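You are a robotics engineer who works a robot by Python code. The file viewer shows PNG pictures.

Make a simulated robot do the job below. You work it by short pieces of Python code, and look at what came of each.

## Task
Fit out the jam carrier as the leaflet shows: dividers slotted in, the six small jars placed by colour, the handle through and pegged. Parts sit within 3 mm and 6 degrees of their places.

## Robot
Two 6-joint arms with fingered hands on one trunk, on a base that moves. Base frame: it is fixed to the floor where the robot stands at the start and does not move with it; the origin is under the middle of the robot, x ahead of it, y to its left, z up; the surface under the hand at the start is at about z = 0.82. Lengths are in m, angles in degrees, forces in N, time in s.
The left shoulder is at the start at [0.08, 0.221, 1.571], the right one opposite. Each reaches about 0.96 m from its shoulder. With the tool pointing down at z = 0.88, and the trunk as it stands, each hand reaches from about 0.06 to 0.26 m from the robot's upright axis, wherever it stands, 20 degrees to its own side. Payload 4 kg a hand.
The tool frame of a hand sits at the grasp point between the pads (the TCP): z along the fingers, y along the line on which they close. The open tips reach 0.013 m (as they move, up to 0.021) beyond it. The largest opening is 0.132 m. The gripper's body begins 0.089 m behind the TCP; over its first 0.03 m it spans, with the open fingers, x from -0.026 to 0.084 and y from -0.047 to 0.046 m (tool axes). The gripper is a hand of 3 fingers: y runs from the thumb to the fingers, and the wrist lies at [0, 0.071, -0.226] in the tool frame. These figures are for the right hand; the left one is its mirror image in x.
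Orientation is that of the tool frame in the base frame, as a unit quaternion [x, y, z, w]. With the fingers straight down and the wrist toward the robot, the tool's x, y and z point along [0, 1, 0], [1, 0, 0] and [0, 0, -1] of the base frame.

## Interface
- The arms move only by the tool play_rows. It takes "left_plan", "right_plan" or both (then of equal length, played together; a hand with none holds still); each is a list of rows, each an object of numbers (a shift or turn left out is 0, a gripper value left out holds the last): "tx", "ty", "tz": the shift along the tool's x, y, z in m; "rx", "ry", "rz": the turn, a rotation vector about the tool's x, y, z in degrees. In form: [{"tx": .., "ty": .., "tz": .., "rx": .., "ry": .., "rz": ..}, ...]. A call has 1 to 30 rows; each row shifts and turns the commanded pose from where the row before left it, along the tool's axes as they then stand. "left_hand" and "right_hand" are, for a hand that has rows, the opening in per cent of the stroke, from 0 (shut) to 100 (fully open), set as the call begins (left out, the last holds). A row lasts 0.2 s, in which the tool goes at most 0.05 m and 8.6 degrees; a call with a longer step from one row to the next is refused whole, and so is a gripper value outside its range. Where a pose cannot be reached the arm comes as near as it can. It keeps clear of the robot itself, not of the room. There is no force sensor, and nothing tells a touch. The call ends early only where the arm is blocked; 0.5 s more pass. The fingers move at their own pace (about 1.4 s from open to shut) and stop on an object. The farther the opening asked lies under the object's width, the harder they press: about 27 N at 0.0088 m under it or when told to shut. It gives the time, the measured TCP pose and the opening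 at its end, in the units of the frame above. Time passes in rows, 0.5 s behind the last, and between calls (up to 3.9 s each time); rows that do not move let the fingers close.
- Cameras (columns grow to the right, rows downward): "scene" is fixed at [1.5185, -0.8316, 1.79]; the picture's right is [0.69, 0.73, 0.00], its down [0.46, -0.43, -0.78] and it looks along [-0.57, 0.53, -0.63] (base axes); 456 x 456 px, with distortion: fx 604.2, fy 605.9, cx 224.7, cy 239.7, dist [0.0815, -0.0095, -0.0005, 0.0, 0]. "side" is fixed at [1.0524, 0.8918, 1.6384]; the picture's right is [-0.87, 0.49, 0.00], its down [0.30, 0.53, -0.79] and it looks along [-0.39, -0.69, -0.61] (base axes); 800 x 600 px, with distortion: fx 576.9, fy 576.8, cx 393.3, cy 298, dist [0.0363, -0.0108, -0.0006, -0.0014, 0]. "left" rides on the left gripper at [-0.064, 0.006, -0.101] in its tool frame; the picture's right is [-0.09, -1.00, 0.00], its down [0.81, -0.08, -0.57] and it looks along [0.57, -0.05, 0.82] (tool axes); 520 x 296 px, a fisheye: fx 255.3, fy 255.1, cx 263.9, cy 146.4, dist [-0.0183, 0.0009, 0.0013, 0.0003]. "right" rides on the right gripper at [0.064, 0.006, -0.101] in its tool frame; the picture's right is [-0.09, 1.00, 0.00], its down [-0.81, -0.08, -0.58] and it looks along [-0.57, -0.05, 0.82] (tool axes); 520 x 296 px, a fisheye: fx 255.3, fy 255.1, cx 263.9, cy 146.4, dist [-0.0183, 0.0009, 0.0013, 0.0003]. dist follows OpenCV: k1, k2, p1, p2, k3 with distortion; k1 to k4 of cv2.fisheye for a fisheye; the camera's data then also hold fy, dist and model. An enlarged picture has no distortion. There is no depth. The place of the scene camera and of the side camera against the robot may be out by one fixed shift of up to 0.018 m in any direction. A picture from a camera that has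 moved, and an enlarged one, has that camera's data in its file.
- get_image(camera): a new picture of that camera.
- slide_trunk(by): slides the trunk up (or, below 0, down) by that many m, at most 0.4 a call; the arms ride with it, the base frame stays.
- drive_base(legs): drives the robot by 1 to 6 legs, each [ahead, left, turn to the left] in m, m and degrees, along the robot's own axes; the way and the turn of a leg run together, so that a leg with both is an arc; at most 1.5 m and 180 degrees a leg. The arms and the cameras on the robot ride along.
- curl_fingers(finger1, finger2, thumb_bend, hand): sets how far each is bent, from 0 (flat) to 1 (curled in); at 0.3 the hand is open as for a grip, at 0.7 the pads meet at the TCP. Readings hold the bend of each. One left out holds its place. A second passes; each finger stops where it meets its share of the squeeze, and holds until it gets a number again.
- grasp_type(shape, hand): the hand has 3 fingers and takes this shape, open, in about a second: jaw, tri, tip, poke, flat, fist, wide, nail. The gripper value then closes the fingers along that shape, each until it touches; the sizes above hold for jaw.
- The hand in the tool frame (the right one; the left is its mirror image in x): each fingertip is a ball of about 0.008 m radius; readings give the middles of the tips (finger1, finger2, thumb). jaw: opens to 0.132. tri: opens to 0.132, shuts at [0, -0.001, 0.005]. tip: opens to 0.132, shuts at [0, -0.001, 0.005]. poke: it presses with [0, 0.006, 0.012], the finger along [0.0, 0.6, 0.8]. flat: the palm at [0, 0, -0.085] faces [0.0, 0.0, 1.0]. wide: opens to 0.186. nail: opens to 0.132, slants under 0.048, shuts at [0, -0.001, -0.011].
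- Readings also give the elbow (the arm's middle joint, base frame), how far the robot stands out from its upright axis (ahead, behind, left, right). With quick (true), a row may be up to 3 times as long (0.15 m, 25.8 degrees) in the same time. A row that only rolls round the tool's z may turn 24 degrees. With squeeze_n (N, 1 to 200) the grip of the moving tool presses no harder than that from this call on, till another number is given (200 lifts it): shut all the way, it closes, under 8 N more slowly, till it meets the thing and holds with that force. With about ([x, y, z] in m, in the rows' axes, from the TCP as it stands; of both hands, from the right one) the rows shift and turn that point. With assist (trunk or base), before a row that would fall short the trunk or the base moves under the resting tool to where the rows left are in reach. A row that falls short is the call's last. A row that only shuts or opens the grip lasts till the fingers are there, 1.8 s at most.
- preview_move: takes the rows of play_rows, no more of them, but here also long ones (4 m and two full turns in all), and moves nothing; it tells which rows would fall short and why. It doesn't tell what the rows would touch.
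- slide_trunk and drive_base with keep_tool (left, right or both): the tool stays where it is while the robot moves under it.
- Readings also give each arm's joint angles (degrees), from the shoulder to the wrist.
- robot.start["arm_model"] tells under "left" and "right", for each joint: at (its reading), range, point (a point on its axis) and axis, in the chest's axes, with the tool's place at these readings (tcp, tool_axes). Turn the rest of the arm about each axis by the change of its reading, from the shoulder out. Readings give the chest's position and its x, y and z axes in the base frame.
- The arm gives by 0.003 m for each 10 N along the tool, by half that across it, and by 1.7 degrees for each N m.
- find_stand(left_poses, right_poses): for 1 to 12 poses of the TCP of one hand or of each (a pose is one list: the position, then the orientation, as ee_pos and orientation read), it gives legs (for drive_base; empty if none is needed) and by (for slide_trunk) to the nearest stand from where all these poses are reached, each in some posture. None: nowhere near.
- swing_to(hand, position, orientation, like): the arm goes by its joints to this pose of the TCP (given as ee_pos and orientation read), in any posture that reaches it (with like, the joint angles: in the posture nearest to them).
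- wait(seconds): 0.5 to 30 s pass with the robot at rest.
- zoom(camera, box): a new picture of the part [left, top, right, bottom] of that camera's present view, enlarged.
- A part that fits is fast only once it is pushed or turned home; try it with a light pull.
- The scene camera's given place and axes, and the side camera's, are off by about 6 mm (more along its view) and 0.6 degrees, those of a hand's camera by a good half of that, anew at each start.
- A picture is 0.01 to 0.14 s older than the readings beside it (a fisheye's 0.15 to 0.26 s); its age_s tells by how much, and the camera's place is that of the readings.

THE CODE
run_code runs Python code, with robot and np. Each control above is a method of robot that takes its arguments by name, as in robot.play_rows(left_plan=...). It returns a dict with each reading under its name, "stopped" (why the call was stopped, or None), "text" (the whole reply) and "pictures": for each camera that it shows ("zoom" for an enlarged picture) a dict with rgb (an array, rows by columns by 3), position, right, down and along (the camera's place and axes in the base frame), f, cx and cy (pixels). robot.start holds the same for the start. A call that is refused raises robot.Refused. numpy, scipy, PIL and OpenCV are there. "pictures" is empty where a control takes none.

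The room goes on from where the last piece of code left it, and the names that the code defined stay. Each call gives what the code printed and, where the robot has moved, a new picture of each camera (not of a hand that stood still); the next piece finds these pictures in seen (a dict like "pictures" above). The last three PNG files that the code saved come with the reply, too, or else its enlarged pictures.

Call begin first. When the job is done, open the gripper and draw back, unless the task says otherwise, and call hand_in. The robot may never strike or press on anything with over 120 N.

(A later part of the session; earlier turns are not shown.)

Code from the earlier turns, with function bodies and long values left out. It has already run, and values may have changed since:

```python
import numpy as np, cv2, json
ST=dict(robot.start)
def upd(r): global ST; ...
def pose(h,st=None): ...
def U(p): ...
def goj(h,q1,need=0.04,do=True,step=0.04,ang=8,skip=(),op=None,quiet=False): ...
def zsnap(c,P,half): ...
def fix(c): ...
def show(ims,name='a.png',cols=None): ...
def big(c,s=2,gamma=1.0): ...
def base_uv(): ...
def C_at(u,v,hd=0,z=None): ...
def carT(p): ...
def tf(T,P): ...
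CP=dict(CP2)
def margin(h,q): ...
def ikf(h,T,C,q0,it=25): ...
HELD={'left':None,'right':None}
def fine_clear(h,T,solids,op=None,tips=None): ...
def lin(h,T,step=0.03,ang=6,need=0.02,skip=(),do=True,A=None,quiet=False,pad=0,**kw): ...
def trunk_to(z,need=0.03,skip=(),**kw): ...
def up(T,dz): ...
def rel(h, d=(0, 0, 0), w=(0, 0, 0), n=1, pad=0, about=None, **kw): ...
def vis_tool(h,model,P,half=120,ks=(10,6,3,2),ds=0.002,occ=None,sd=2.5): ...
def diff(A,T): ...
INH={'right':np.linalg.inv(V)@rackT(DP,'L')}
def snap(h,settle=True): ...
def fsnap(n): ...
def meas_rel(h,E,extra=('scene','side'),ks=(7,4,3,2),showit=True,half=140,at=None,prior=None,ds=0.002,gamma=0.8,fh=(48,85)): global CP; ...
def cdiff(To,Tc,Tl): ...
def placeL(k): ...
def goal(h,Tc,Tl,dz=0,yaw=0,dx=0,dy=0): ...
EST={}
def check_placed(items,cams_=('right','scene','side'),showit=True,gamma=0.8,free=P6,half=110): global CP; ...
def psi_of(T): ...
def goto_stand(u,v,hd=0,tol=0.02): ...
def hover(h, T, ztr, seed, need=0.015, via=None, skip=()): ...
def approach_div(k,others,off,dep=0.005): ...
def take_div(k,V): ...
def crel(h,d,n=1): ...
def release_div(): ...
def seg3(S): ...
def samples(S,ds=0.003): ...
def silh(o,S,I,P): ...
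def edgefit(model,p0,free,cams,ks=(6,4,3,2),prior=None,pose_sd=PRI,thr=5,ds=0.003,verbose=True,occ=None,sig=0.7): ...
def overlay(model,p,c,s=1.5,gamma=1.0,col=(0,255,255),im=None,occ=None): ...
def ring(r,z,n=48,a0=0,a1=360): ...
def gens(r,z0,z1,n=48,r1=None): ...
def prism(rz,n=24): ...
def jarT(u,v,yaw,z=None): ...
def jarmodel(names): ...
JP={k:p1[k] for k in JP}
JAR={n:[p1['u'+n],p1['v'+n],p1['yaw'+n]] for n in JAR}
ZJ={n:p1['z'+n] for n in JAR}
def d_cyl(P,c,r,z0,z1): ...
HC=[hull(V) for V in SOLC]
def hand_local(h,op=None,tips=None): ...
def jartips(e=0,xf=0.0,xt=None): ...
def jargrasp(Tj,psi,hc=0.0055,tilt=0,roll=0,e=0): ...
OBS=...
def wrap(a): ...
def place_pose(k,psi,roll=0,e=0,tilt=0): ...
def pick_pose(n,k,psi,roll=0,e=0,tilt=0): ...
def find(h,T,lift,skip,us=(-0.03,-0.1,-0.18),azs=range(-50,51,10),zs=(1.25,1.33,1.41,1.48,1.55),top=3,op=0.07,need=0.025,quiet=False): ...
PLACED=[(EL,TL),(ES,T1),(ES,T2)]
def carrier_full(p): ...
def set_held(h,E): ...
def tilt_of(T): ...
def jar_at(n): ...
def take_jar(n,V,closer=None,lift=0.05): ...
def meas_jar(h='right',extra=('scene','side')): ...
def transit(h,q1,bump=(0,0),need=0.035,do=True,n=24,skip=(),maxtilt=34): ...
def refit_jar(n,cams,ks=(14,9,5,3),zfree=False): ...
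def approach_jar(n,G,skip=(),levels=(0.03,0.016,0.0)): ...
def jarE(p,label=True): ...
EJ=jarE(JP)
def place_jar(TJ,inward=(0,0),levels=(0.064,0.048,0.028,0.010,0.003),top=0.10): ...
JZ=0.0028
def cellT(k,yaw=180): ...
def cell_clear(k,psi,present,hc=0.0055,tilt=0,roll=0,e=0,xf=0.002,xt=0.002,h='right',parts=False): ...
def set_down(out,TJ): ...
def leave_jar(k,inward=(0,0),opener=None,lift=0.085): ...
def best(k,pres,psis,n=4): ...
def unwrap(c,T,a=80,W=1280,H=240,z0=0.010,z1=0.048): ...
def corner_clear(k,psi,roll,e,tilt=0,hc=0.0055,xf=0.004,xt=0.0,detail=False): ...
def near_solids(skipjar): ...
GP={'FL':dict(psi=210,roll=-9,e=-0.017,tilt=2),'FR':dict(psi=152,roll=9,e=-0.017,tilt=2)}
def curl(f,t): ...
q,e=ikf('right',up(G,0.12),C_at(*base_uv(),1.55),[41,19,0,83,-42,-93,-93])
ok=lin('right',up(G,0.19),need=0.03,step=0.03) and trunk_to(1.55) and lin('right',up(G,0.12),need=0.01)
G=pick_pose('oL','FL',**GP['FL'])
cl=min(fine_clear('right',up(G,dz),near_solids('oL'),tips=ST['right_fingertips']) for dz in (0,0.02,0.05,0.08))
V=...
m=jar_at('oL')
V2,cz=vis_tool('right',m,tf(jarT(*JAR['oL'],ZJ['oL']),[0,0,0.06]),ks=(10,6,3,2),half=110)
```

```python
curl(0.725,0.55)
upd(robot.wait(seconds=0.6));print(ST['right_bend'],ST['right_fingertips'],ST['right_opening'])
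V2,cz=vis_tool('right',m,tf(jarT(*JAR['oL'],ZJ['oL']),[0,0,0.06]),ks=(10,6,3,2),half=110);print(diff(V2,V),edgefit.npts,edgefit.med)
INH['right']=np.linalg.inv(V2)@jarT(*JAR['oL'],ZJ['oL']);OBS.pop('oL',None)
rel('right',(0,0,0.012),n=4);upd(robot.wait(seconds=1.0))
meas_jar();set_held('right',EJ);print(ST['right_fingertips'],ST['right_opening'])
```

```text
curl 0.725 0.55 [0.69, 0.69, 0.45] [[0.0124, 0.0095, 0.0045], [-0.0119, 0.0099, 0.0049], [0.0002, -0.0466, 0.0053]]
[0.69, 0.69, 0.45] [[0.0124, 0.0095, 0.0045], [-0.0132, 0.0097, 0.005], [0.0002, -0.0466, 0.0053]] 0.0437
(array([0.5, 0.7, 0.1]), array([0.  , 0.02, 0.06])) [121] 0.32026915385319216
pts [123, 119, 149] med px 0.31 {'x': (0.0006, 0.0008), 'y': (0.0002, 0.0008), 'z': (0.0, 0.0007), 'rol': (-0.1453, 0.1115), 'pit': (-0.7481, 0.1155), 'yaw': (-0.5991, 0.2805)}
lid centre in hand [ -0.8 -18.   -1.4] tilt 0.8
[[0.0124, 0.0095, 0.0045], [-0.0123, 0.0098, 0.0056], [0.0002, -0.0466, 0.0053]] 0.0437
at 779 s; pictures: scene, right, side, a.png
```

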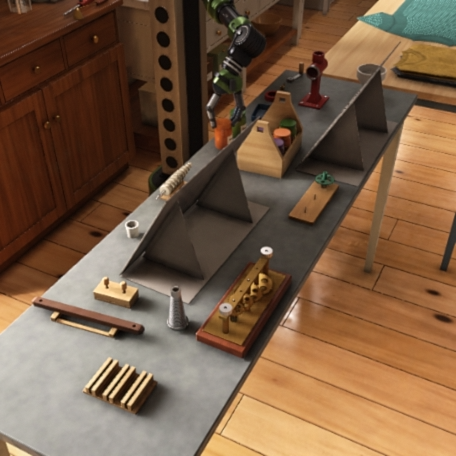

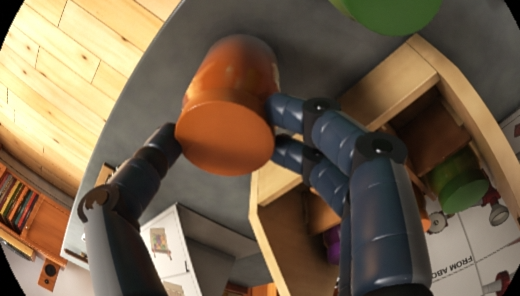

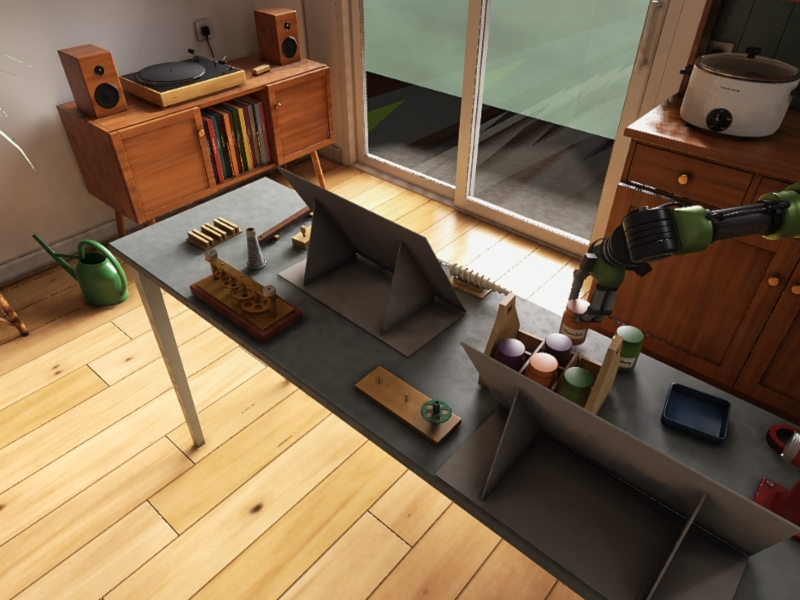

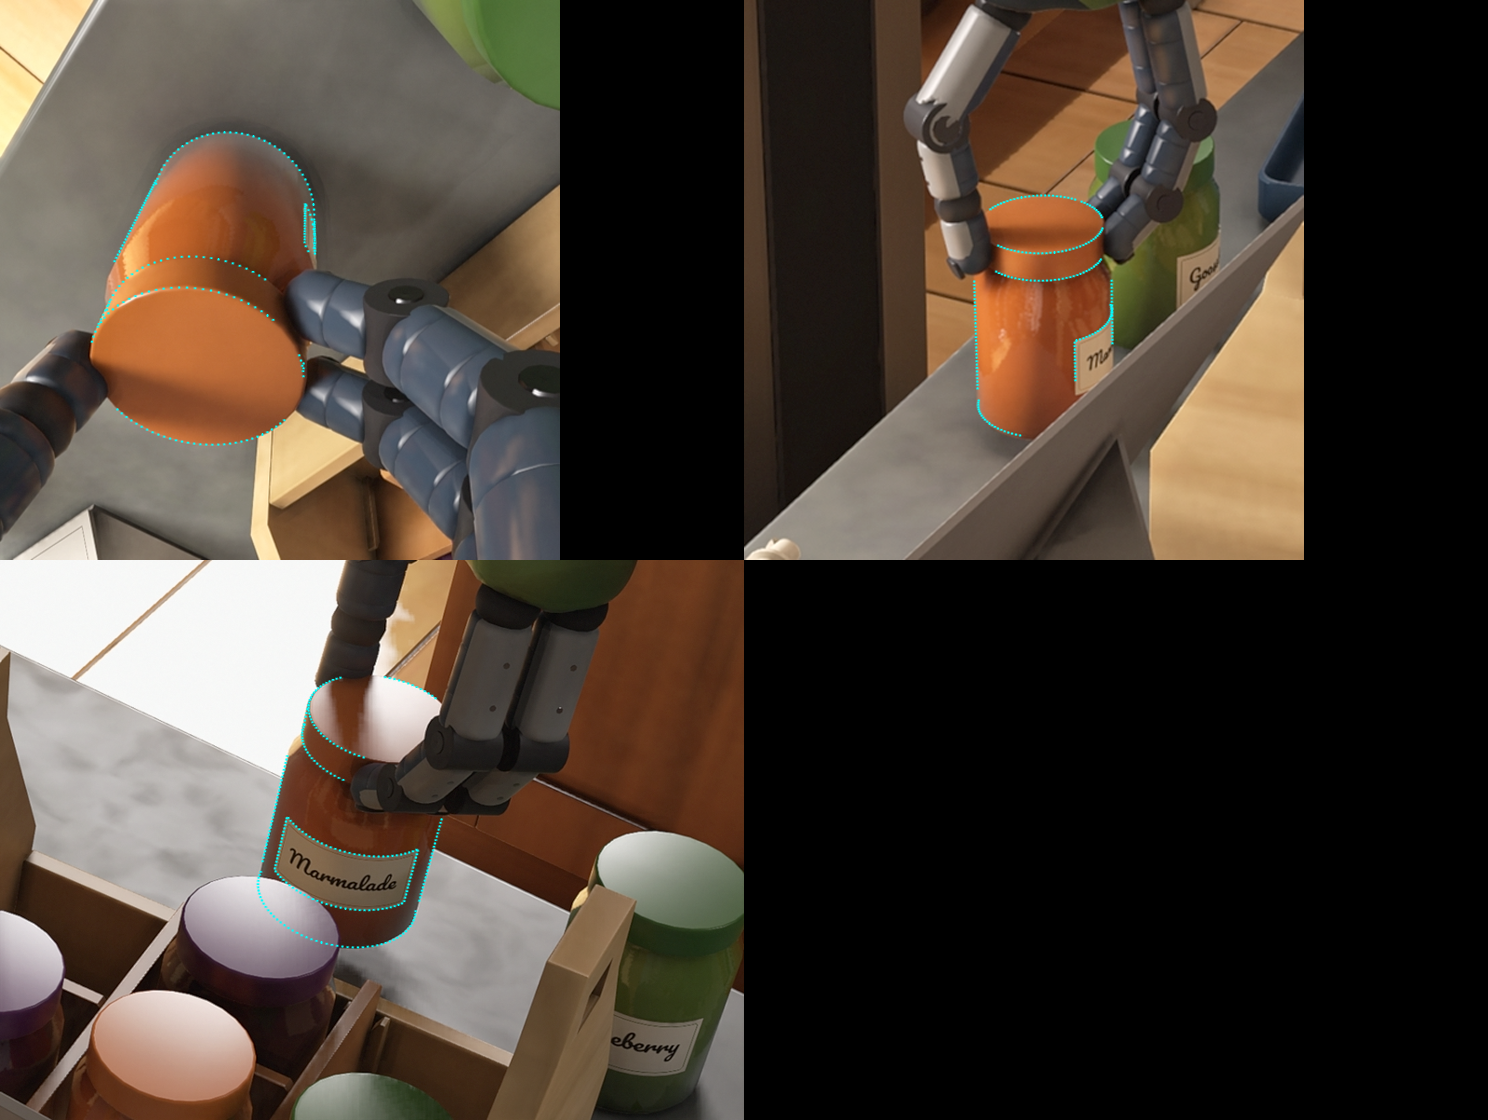

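```python
rel('right',(0,0,0.05),n=5)
ok=trunk_to(1.585,need=0.0,skip=('carrier','gL')) and lin('right',up(pose('right'),0.09),skip=('carrier','gL'),step=0.02)
TJ=cellT('FL');TJ[0,3]-=0.0008;TJ[1,3]-=0.0003
Gp=goal('right',carT(CP),TJ,0);print(ST['right_joint angles'],ST['right_opening'])
res=find('right',Gp,0.19,('carrier','table','gL'),us=(0.03,-0.03,-0.1),azs=range(40,71,5),zs=(1.33,1.41,1.48),top=8,need=0.015)
```

```text
trunk 1.5836 clear 0.064
lin rows 5 margin 19 clear 0.110 ('table', np.int64(87)) [ 41.  18.   0.  90. -42. -96. -97.]
  err mm/deg (array([1.6, 1.6, 1.4]), array([-0.16, -0.04, -0.  ]))
[40.6, 18.0, 0.0, 90.4, -42.2, -96.7, -96.8] 0.0437
   m18 0.03 -0.16 1.41 [ -60   52    0   30  -15  -42 -145] [ -60   54    0   59  -11  -71 -153] 0.188 auger
   m17 0.03 -0.16 1.33 [ -60   50    0   49  -12  -57 -150] [ -60   60    0   62  -10  -79 -155] 0.136 gL
   m13 0.03 -0.05 1.48 [ -54   30    0   60   -9  -47 -155] [ -54   34    0   84   -7  -76 -159] 0.088 tray
   m12 -0.03 -0.14 1.33 [ -55   52    0   44   -8  -54 -156] [ -54   61    0   58   -7  -77 -160] 0.088 tray
   m11 0.03 -0.05 1.41 [ -54   29    0   72   -7  -58 -157] [ -54   39    0   89   -6  -85 -161] 0.088 tray
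   m10 0.03 -0.05 1.33 [ -54   32    0   81   -7  -70 -159] [ -54   46    0   90   -6  -94 -162] 0.088 tray
   m8 -0.03 -0.03 1.48 [ -49   35    0   50   -4  -42 -163] [ -49   38    0   78   -3  -72 -164] 0.088 tray
   m7 -0.03 -0.03 1.41 [ -49   34    0   64   -3  -55 -164] [ -49   42    0   82   -2  -81 -165] 0.088 tray
at 783 s; pictures: scene, right, left, side
```

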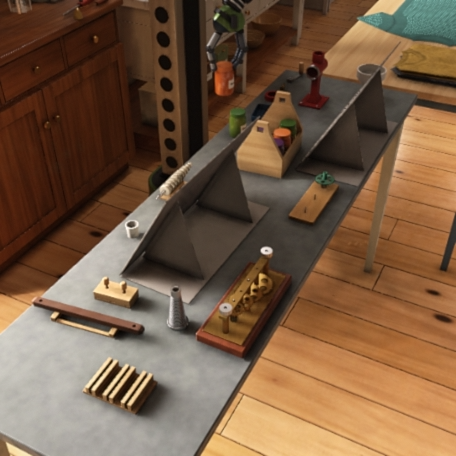

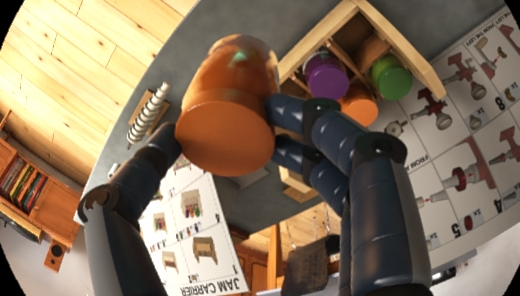

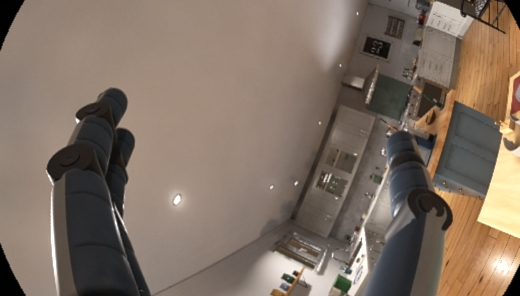

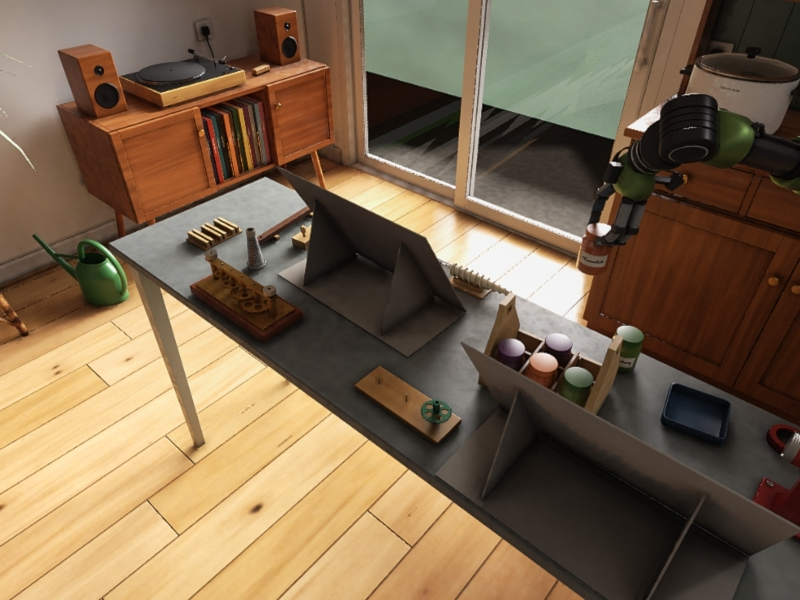

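```python
su,sv_,sz=0.03,-0.08,1.45
Gh=goal('right',carT(CP),TJ,0.19,0,-0.002,-0.004)
q1,e=ikf('right',up(Gh,0.05),C_at(su,sv_,0,sz),[-55,38,0,84,-8,-80,-158]);print(np.round(q1),e,margin('right',q1),np.round(ikf('right',Gp,C_at(su,sv_,0,sz),q1)[0]))
qa=q1.copy();qa[0]=41
ok=transit('right',qa,need=0.04)
print(U(pose('right')[:3,3]))
ok=ok and goj('right',q1,need=0.05,step=0.03)
ok=ok and goto_stand(su,sv_)
print(bool(ok),ST['right_opening'])
if ok:
    ok=hover('right',Gh,sz,q1,need=0.01)
if ok:
    V,To,Tc=meas_rel('right',EJ,ks=(10,6,3,2),prior=dict(rol=3,pit=3,yaw=0.7,x=0.003,y=0.003,z=0.002));print(cdiff(To,Tc,TJ),edgefit.npts,edgefit.med)
```

```text
[ -56.   42.    0.   84.   -7.  -83. -159.] 2.547231755475991e-05 12.921832326323624 [ -56.   34.    0.   57.  -10.  -49. -153.]
transit rows 24 clear 0.051 carrier max tilt 9
  at [41.1, 42.1, 0.0, 84.2, -7.7, -83.4, -159.3]
[0.5515 0.1676 1.2806]
rows 38 clear (np.float64(0.10937594537735819), 'stand2', np.int64(107))
right [-56.0, 42.3, 0.0, 84.7, -7.6, -84.1, -158.9] [0.4229 1.159  1.2852]
drive clear (np.float64(0.1184993609240521), 'other arm', -1, 'right', np.float64(0.48717948717948717))
base [ 0.0314 -0.0703 -0.4   ]
True 0.0433
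hover q [ -56.   37.    0.   84.   -7.  -79. -159.] 0.0
trunk 1.4497 clear 0.031
carrier moved [-0.8  0.3] -0.02 | slip in hand [-0.2 -0.1  0.6] [-0.2  0.3 -0.1]
(array([  3.4,  -8.5, 187.7]), array([ 0.45, -0.03, -0.24])) [992, 1215, 1397] 0.3329409752160809
at 807 s; pictures: scene, right, left, side, a.png
```

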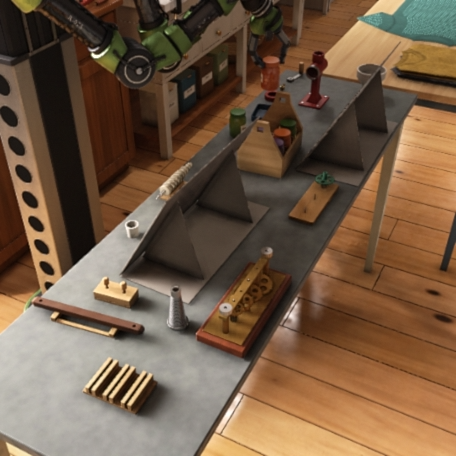

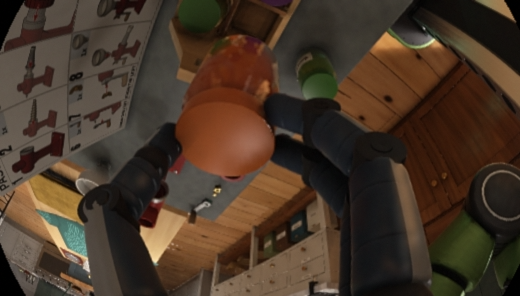

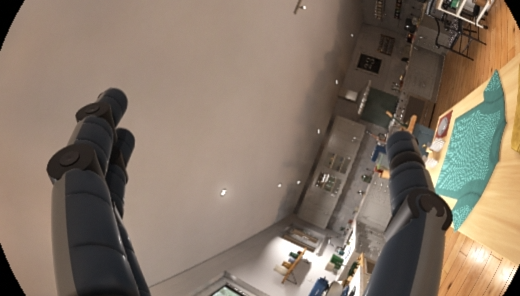

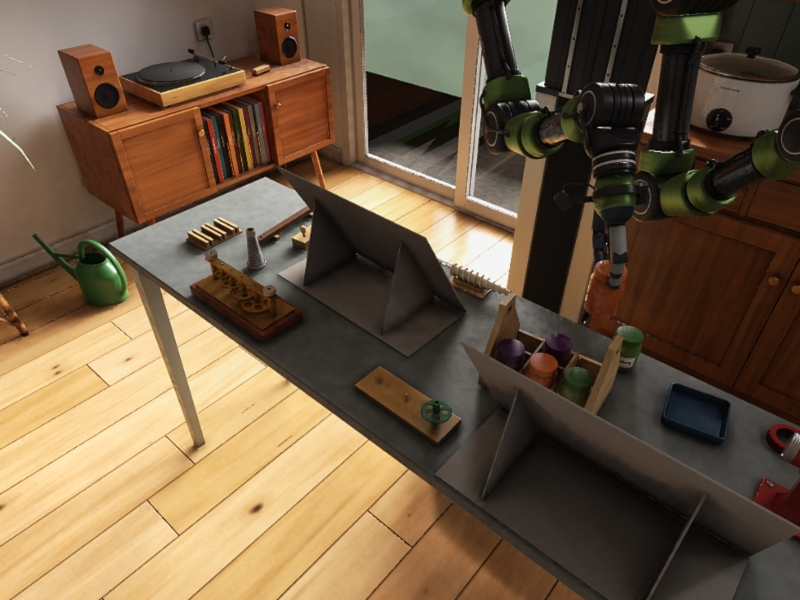

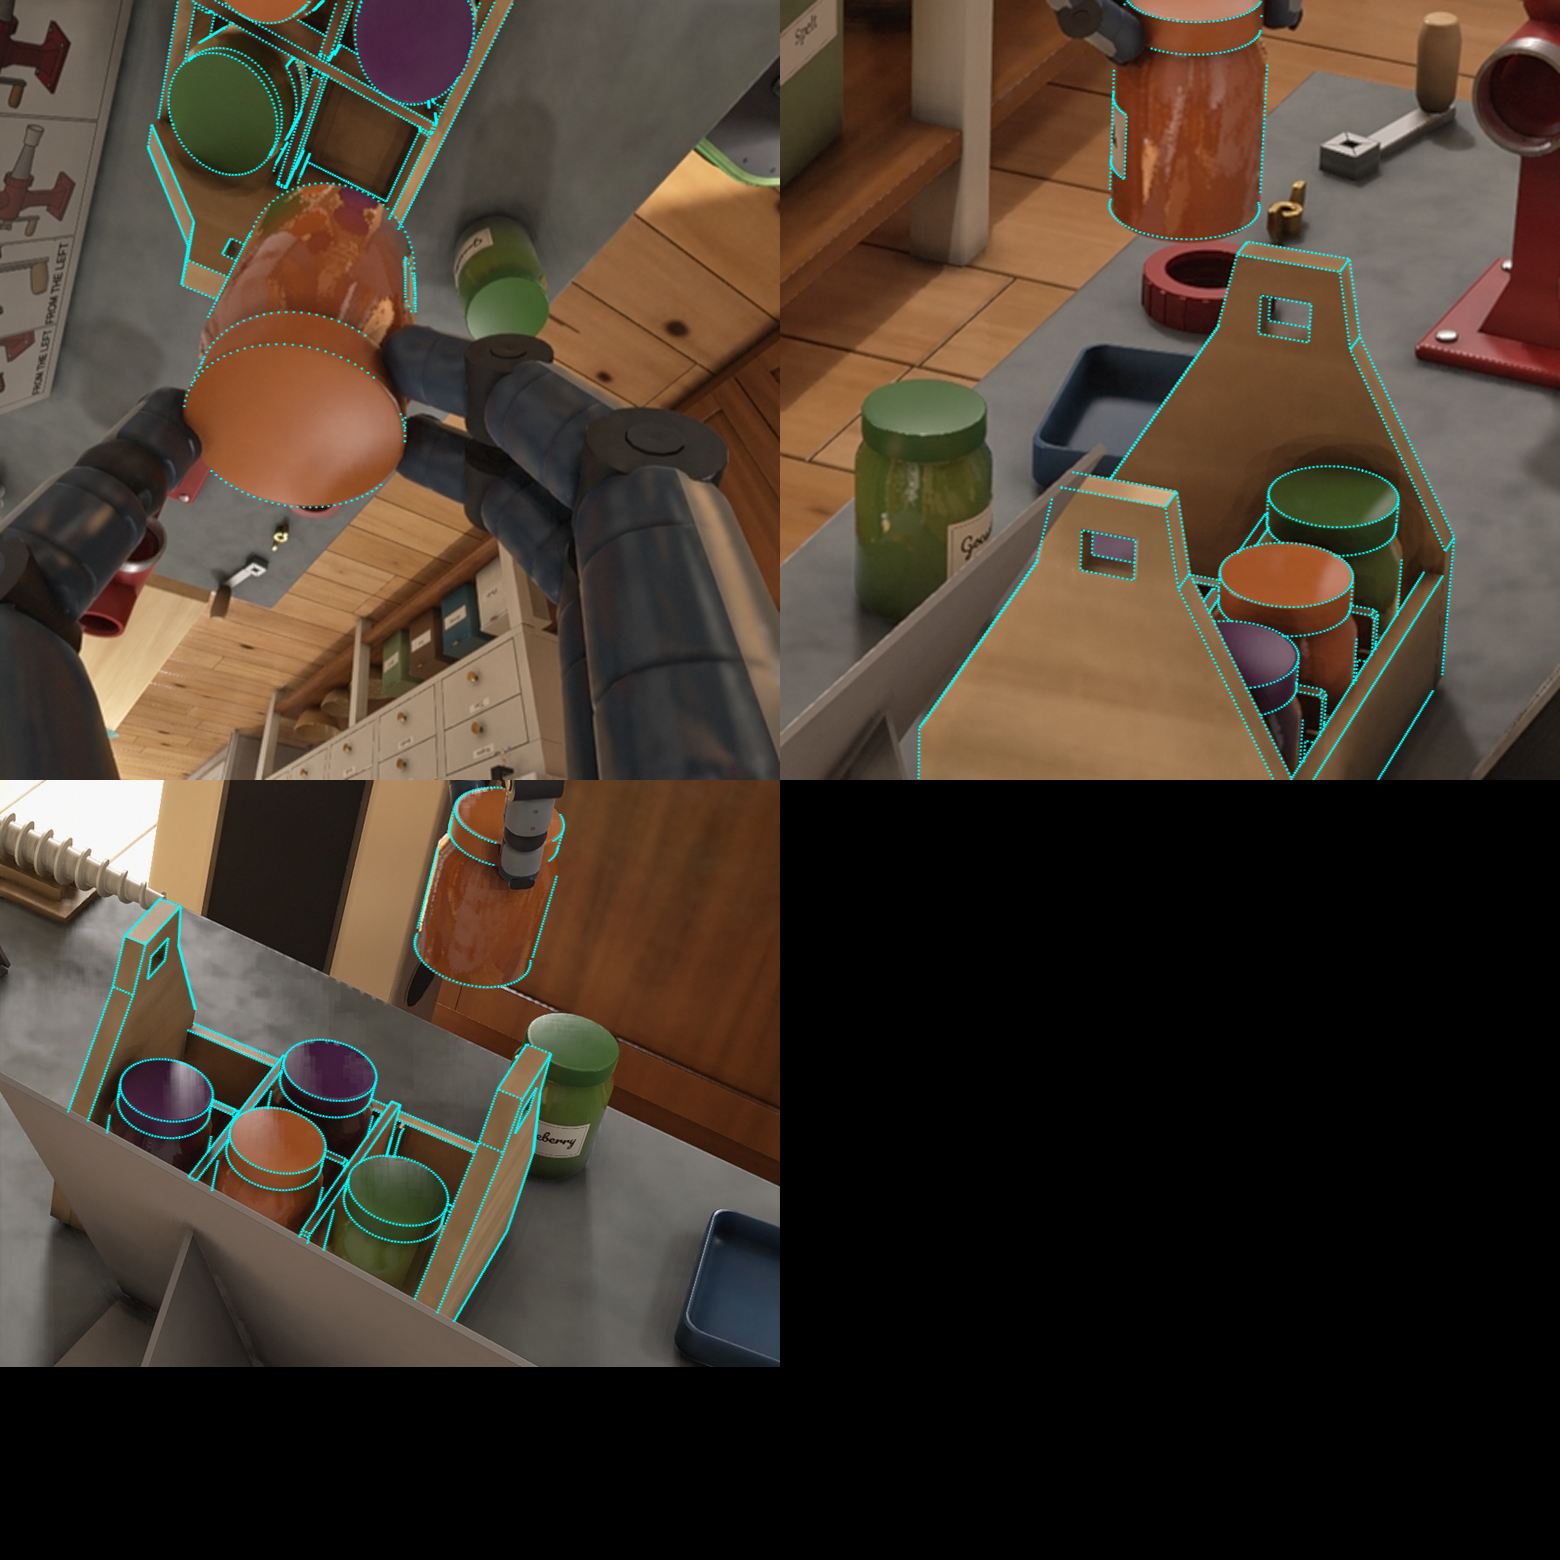

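```python
def room(V,Tc,tips=None):
    T=np.linalg.inv(Tc)@V;Lp,Lr,nf=hand_local('right',tips=tips or ST['right_fingertips']);P=tf(T,Lp)
    dw=np.min([(P@E[:,:3].T+E[:,3]).max(1)-Lr for E in HC],0)
    dj=np.min([np.minimum(d_cyl(P,N[:2,3],0.024,0,0.087+JZ),d_cyl(P,N[:2,3],0.027,0,0.068+JZ))-Lr for E,N in PLACED if E is EJ],0)
    return round(float(dw.min()*1e3),1),round(float(dj.min()*1e3),1)
R=[room(goal('right',Tc,TJ,dz),Tc) for dz in (0.1,0.07,0.05,0.03,0.01,0)];print(R)
print(lin('right',goal('right',Tc,TJ,0),do=False,skip=('carrier','table','gL')))
if min(min(r) for r in R)>3:
    out=place_jar(TJ,inward=(0,-0.004),levels=(0.064,0.048,0.032,0.018,0.009,0.003))
    V,To,Tc=out;print(room(V,Tc))
```

```text
[(9.6, 84.0), (4.7, 54.9), (4.3, 36.2), (3.6, 19.4), (3.6, 8.8), (3.6, 6.1)]
lin rows 7 margin 13 clear 0.088 ('tray', np.int64(117)) [ -56.   32.    0.   61.   -9.  -51. -154.]
True
carrier moved [0.4 0.3] -0.02 | slip in hand [ 0.1  0.  -0.2] [ 0.1 -0.1 -0.2]
(array([  3.3,  -8.6, 187.6]), array([ 0.39,  0.07, -0.41])) [995, 1221, 1395] 0.33
carrier moved [-0.2 -0.1] 0.0 | slip in hand [-0. -0. -0.] [ 0.   0.  -0.1]
0.188 (array([ -0.5,  -4.2, 186.9]), array([-0.24,  0.04,  0.19])) [966, 1206, 1400] 0.32
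carrier moved [0.5 0.2] 0.01 | slip in hand [ 0.  -0.3 -0.2] [-0.3 -0.  -0.1]
0.1 (array([  0.1,  -3.4, 100.6]), array([ 0.58, -0.06,  0.06])) [820, 1197, 1383] 0.33
carrier moved [-0.4 -0.8] 0.03 | slip in hand [-0.  -0.2  0.2] [-0.4 -0.  -0. ]
(array([-1.1, -3.9, 64.7]), array([ 0.17, -0.06,  0.03]))
carrier moved [ 0.1 -0.1] 0.0 | slip in hand [-0.  -0.1 -0.3] [ 0.   0.  -0.1]
0.064 (array([-0.1,  0.5, 64. ]), array([ 0.2 , -0.11, -0.03])) [786, 1199, 1286] 0.34
carrier moved [-0.3  0.2] 0.0 | slip in hand [-0.   0.2  0.2] [ 0.1 -0.  -0. ]
0.048 (array([ 1.2, -0.3, 47.5]), array([-0.03,  0.05, -0.05])) [759, 1208, 1249] 0.35
carrier moved [0.1 0.7] -0.03 | slip in hand [ 0.1  0.2 -0.1] [0.2 0.  0. ]
0.032 (array([ 0.1, -0.8, 33.8]), array([-0.21,  0.03, -0.04])) [648, 1180, 1255] 0.36
carrier moved [-0.1 -0.5] 0.02 | slip in hand [ 0.   0.1 -0.1] [ 0.1  0.  -0.1]
0.018 (array([-0.1, -0.5, 18.1]), array([-0.32, -0.01, -0.13])) [603, 1190, 1243] 0.34
carrier moved [ 0.4 -0.2] 0.02 | slip in hand [-0.2 -0.8 -0.3] [-0.5  0.1  0.1]
0.009 (array([0.4, 0.2, 7.8]), array([ 0.18, -0.13, -0.09])) [565, 1193, 1215] 0.34
carrier moved [-0.6 -0.2] 0.01 | slip in hand [ 0.1 -0.   0. ] [-0.   0.1  0.1]
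0.003 (array([ 0.9, -0.2,  3.9]), array([ 0.16, -0.2 , -0.04])) [550, 1171, 1215] 0.34
(3.6, 6.4)
at 824 s; pictures: scene, right, side, a.png
```

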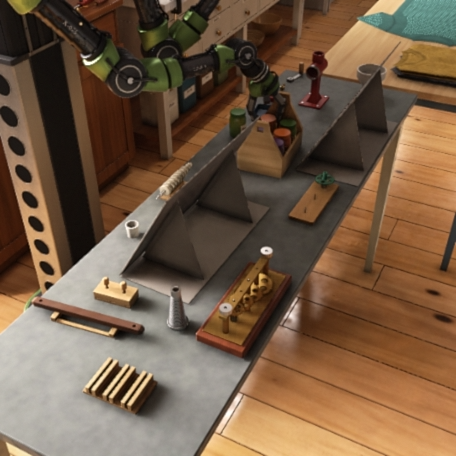

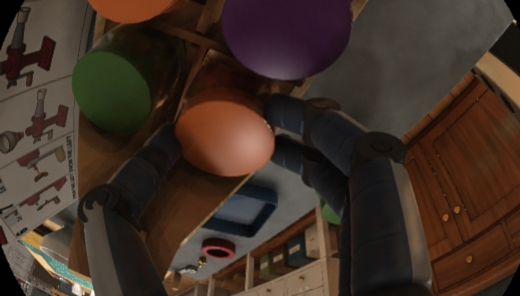

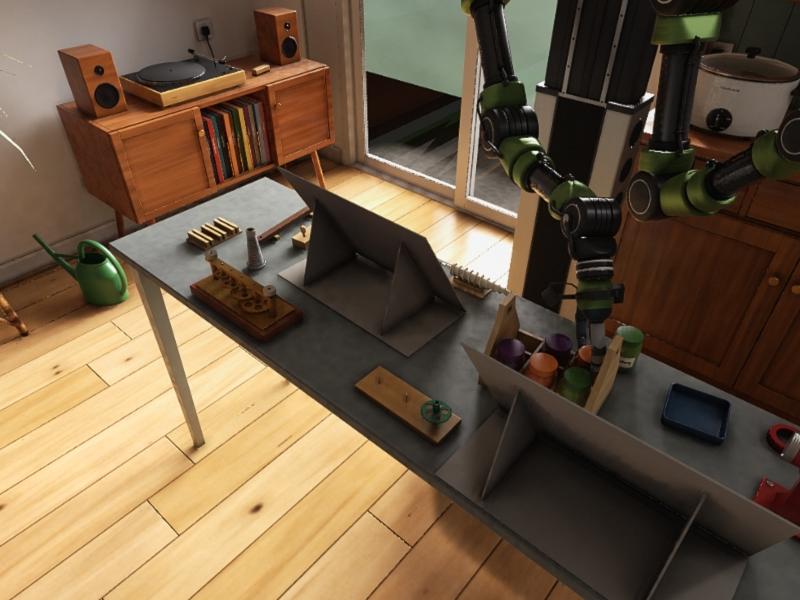

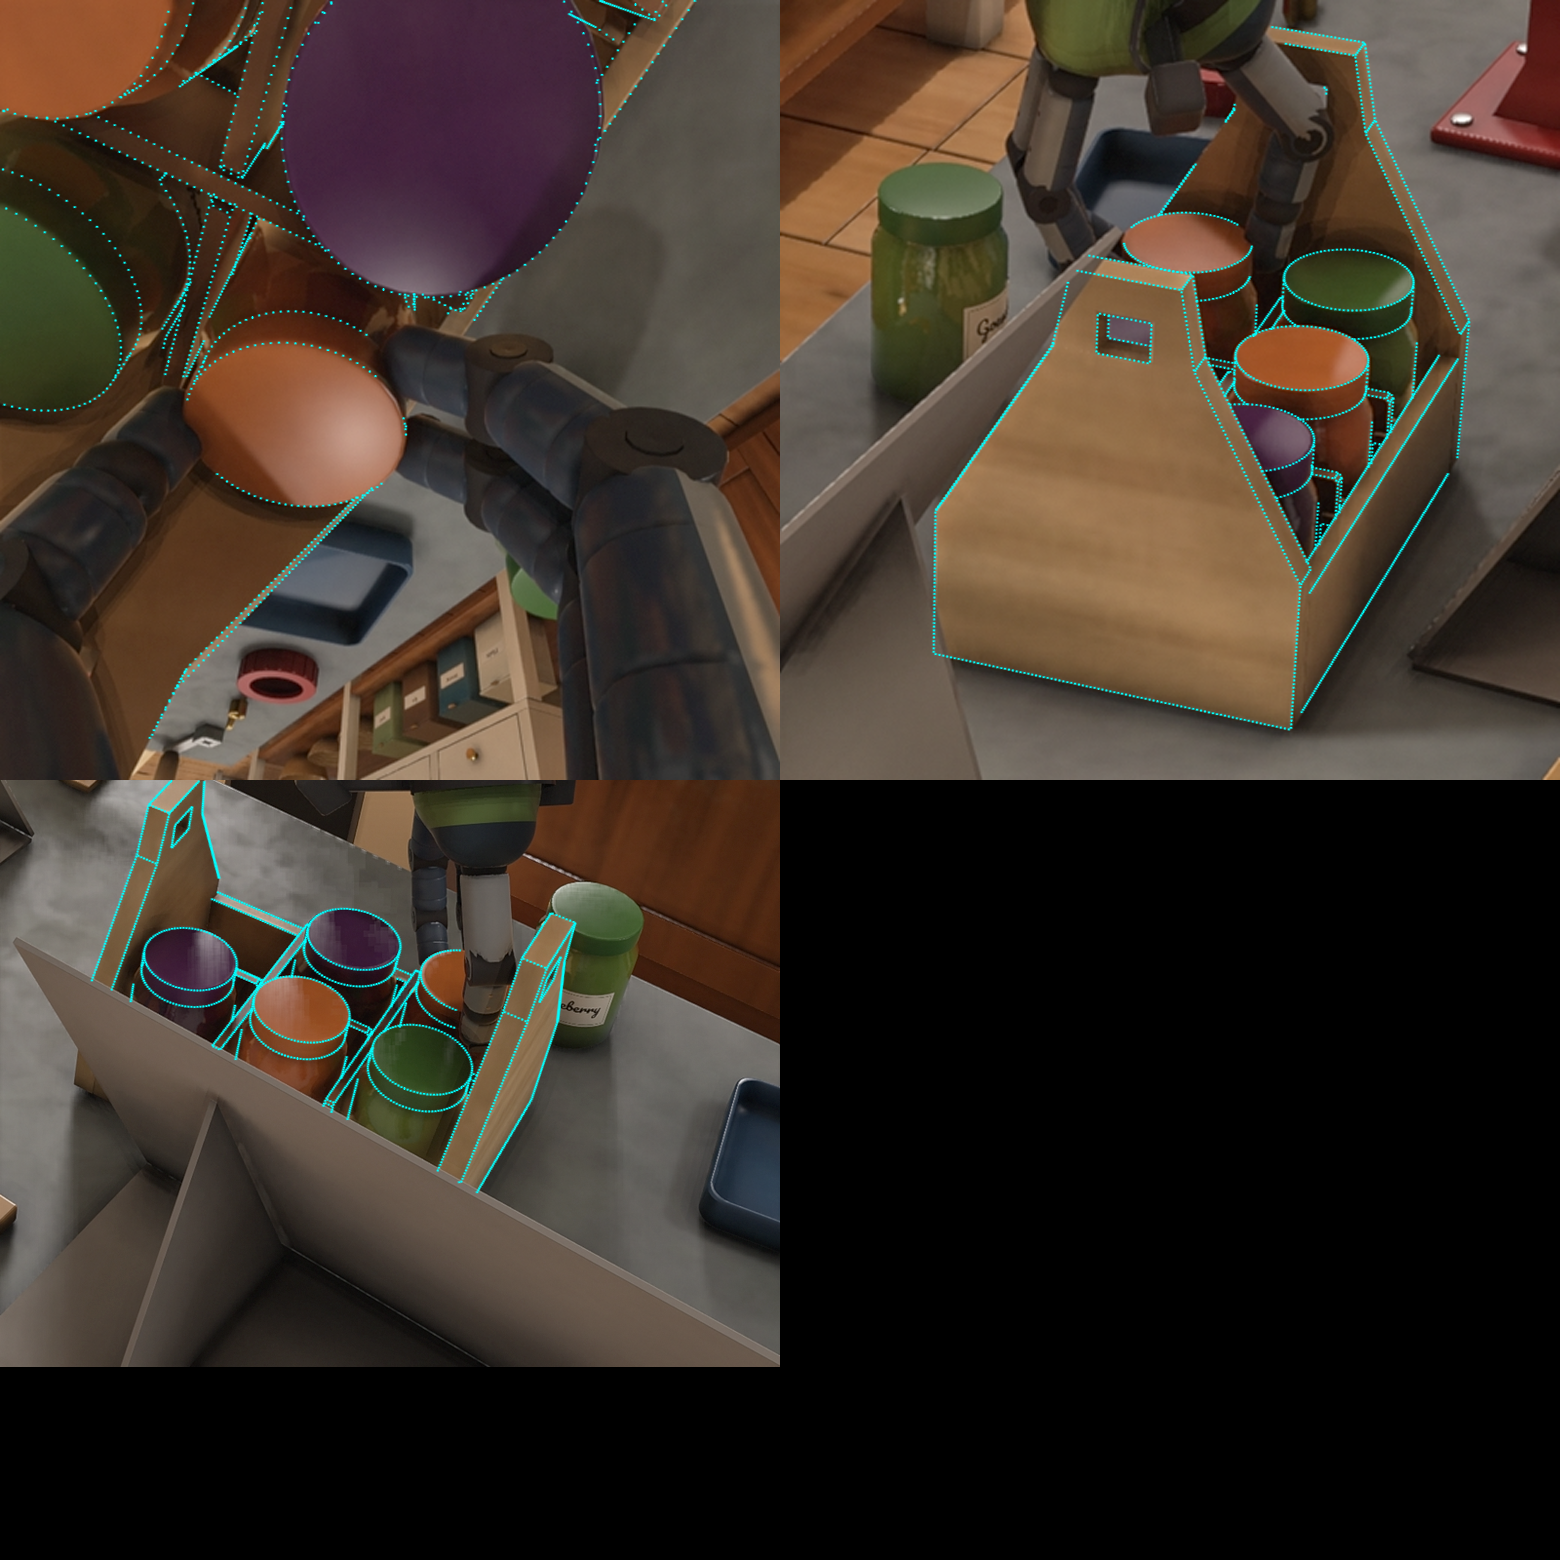

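```python
out=set_down(out,TJ);d=cdiff(out[1],out[2],TJ);V,To,Tc=out
print('lid in hand',np.round(tf(INH['right'],[0,0,JP['Hj']-0.0055])*1e3,1),room(V,Tc,[[0.012,0.017,0.005],[-0.012,0.017,0.005],[0,-0.0522,0.004]]))
if d[0][2]<0.8 and np.abs(d[0][:2]).max()<1.6:
    curl(0.67,0.46);curl(0.64,0.44)
    HELD['right']=None;EST['right']=None
    V,To,Tc=meas_rel('right',EJ,showit=False,prior=dict(yaw=0.2));print(cdiff(To,Tc,TJ),room(V,Tc))
    crel('right',(0,0,0.014),n=4);crel('right',(-0.002,-0.005,0.02),n=4);crel('right',(-0.002,-0.004,0.06),n=4)
    p=check_placed([(EJ,cellT('FL'))]);N=cellT('FL');N[:3,3]+=[p['x0'],p['y0'],p['z0']];PLACED.append((EJ,N))
```

```text
carrier moved [0.7 0.6] -0.04 | slip in hand [0.3 0.2 0.2] [ 0.1 -0.4  0. ]
(array([-0.6,  0.1,  0.4]), array([0.11, 0.19, 0.04])) [533, 1170, 1197] 0.33
lid in hand [ -0.  -17.6   3.9] (2.5, 4.2)
curl 0.67 0.46 [0.67, 0.67, 0.46] [[0.0126, 0.0134, 0.0048], [-0.0121, 0.0134, 0.0048], [-0.0005, -0.0491, 0.0039]]
curl 0.64 0.44 [0.64, 0.64, 0.45] [[0.0121, 0.0187, 0.0053], [-0.0121, 0.018, 0.0056], [-0.0008, -0.0519, 0.0042]]
carrier moved [-0.1  0.1] 0.01 | slip in hand [0.2 0.7 0.7] [0.  0.2 0.1]
(array([-0.9, -0.3,  0.3]), array([ 0.1 , -0.05,  0.07])) (2.4, 4.5)
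carrier 0.5308 0.208 5.16
 item 0 {'x': -1.6, 'y': -0.9, 'z': 0.4, 'rol': -0.1, 'pit': 0.0, 'yaw': 1.7}
at 833 s; pictures: scene, right, side, a.png
```

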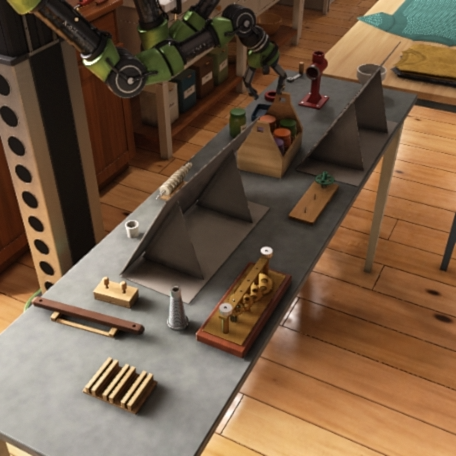

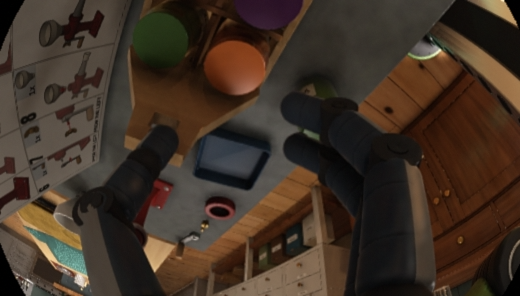

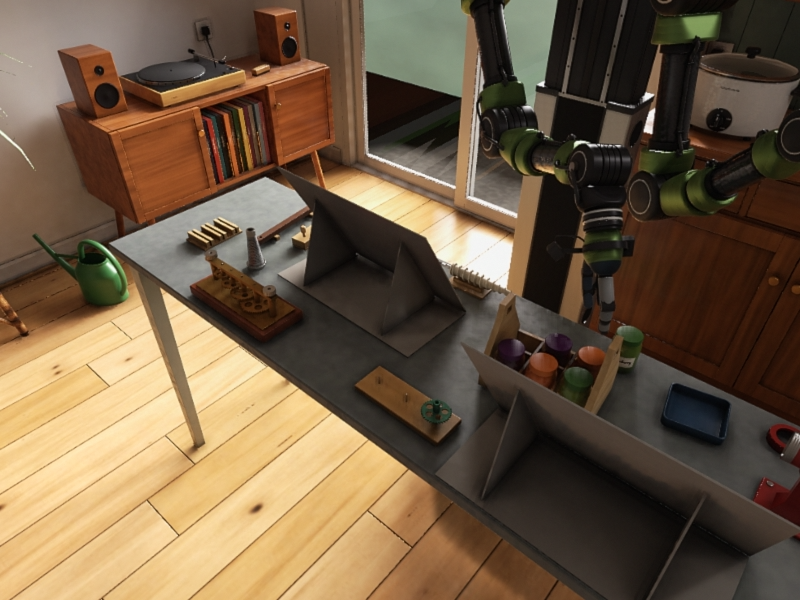

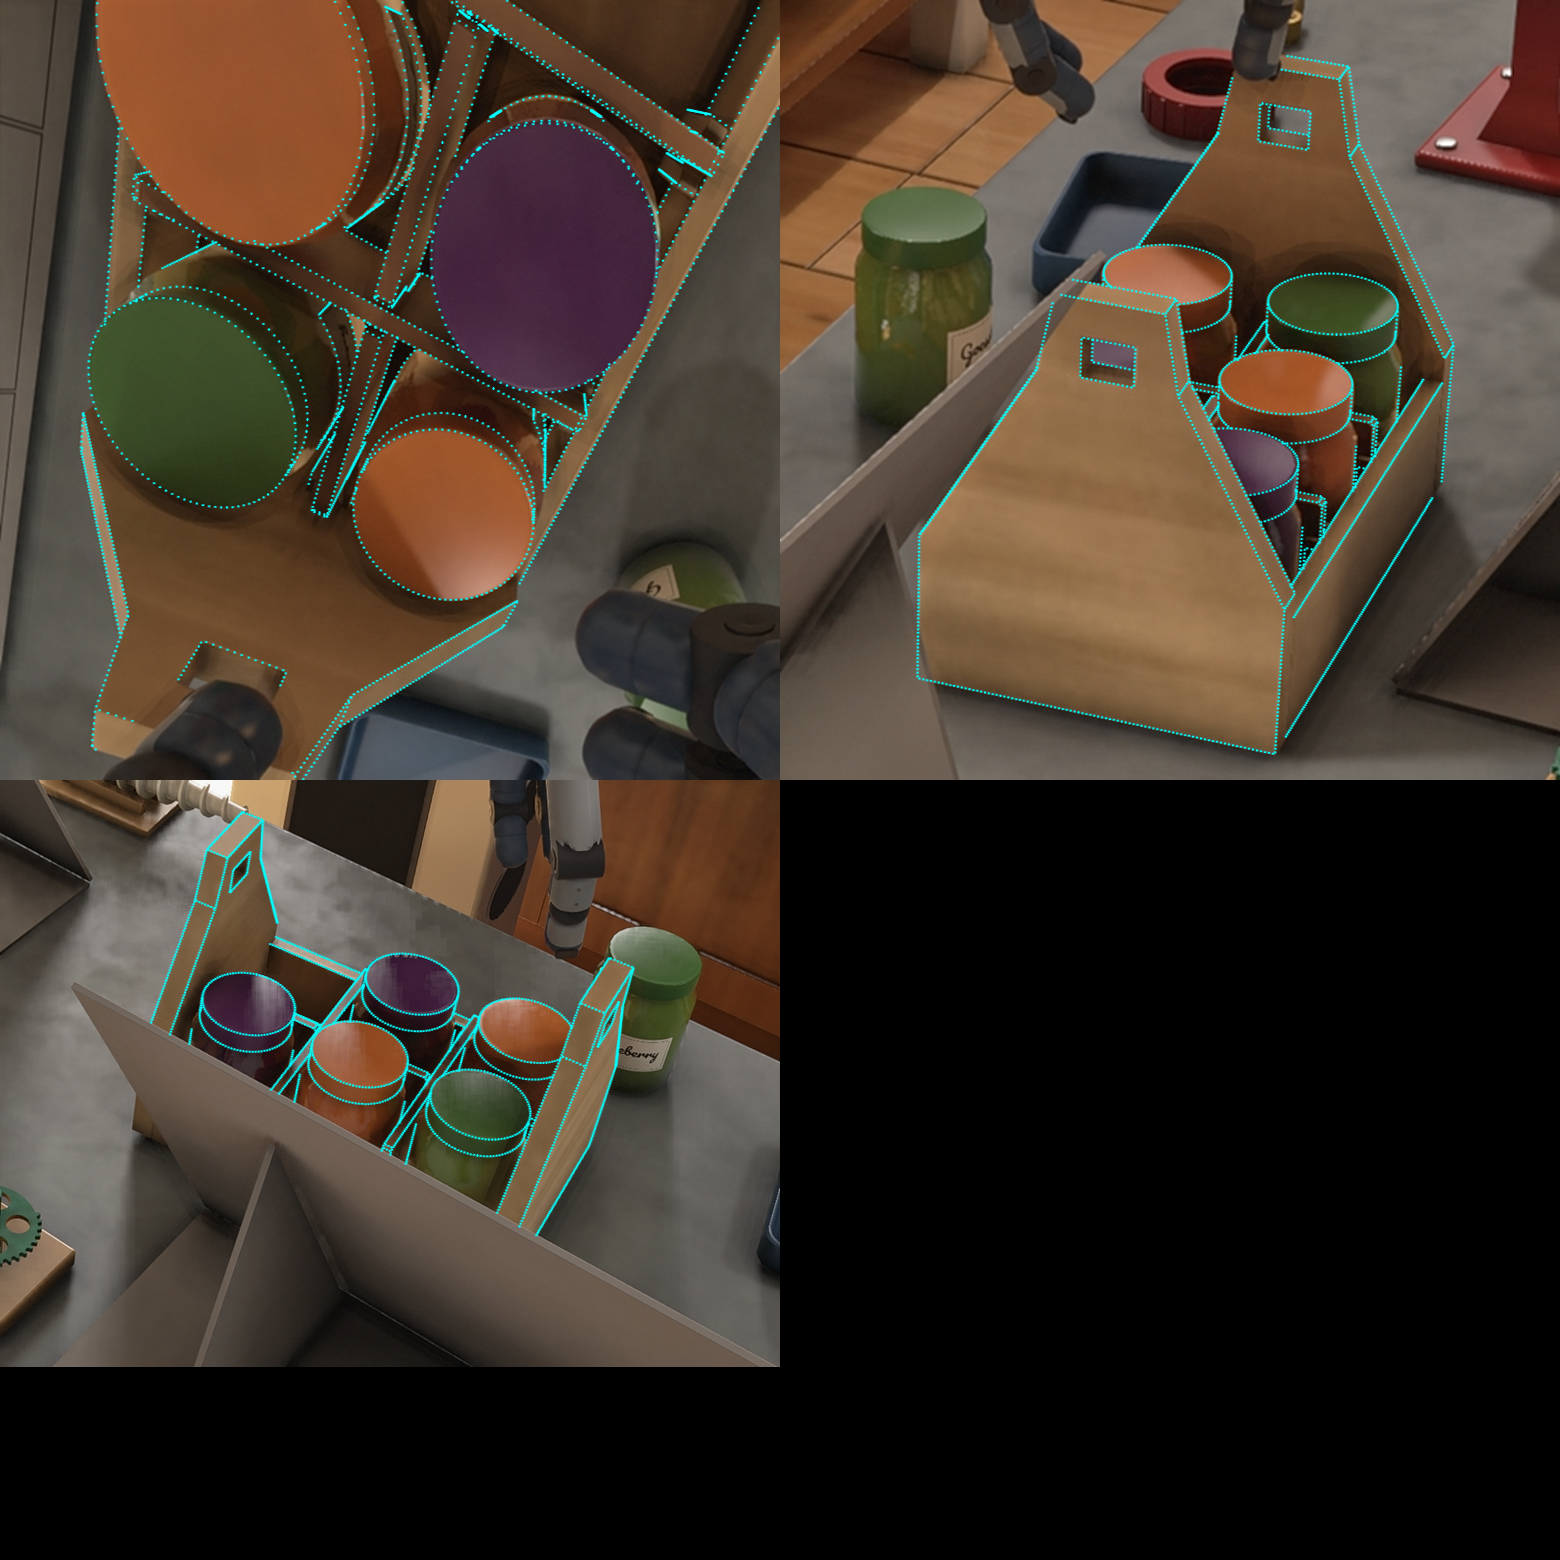

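```python
ok=trunk_to(1.585,need=0.0,skip=('carrier',))
ok=ok and lin('right',up(pose('right'),1.22-pose('right')[2,3]),skip=('carrier',))
G=pick_pose('gL','FR',**GP['FR']);print(psi_of(G),fine_clear('right',G,near_solids('gL'),tips=jartips(-0.017,0.012,0.012)))
find('right',G,0.12,('carrier','gL'),us=(0.03,-0.03,-0.1,-0.18),azs=range(10,66,5),zs=(1.41,1.48,1.55),top=6,need=0.012)
print('place');find('right',place_pose('FR',**GP['FR']),0.19,('carrier','table','gL'),us=(0.0,-0.03,-0.1),azs=range(-65,-29,5),zs=(1.41,1.48),top=6)
```

```text
trunk 1.5824 clear 0.109
lin rows 3 margin 13 clear 0.116 ('other arm', -1) [ -56.   36.    0.   84.   -7.  -79. -159.]
  err mm/deg (array([-2.9, -0.1,  1.1]), array([0.07, 0.09, 0.  ]))
-16.502854050487844 (0.021, 6, [0.012, 0.04, -0.01])
   m12 0.03 0.01 1.55 [-51  36   0  35  42 -84  55] [ -51   29    0   67   43 -103   72] 0.061 table
   m11 0.03 -0.1 1.41 [-58  55   0  23  43 -85  64] [ -57   51    0   52   44 -103   81] 0.061 table
   m5 -0.03 0.01 1.48 [-47  40   0  40  41 -94  57] [ -47   37    0   65   44 -110   73] 0.061 table
   m4 0.03 0.01 1.48 [-51  30   0  57  42 -96  66] [ -51   30    0   76   45 -111   80] 0.061 table
   m4 -0.03 0.1 1.55 [-41  31   0  44  39 -93  50] [ -41   26    0   72   42 -111   65] 0.061 table
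   m4 0.03 0.1 1.55 [-45  20   0  61  40 -96  57] [ -45   18    0   84   44 -111   71] 0.061 table
place
   m22 -0.03 0.89 1.48 [ 50  39   0  43  17 -42 141] [ 50  40   0  73  12 -72 150] 0.125 stand2
   m21 0.0 0.86 1.48 [ 50  28   0  61  15 -49 144] [ 50  33   0  86  12 -78 151] 0.125 stand2
   m20 -0.03 0.89 1.41 [ 50  37   0  58  14 -55 146] [ 50  45   0  77  12 -81 152] 0.125 stand2
   m19 0.0 0.86 1.41 [ 50  28   0  73  13 -61 147] [ 50  38   0  90  12 -87 153] 0.125 stand2
   m16 -0.1 0.88 1.41 [ 45  46   0  42  11 -47 151] [ 45  51   0  65   8 -74 156] 0.125 stand2
   m15 -0.03 0.81 1.48 [ 45  25   0  66  10 -50 152] [ 45  31   0  90   8 -79 157] 0.125 stand2
at 837 s; pictures: scene, right, left, side
```

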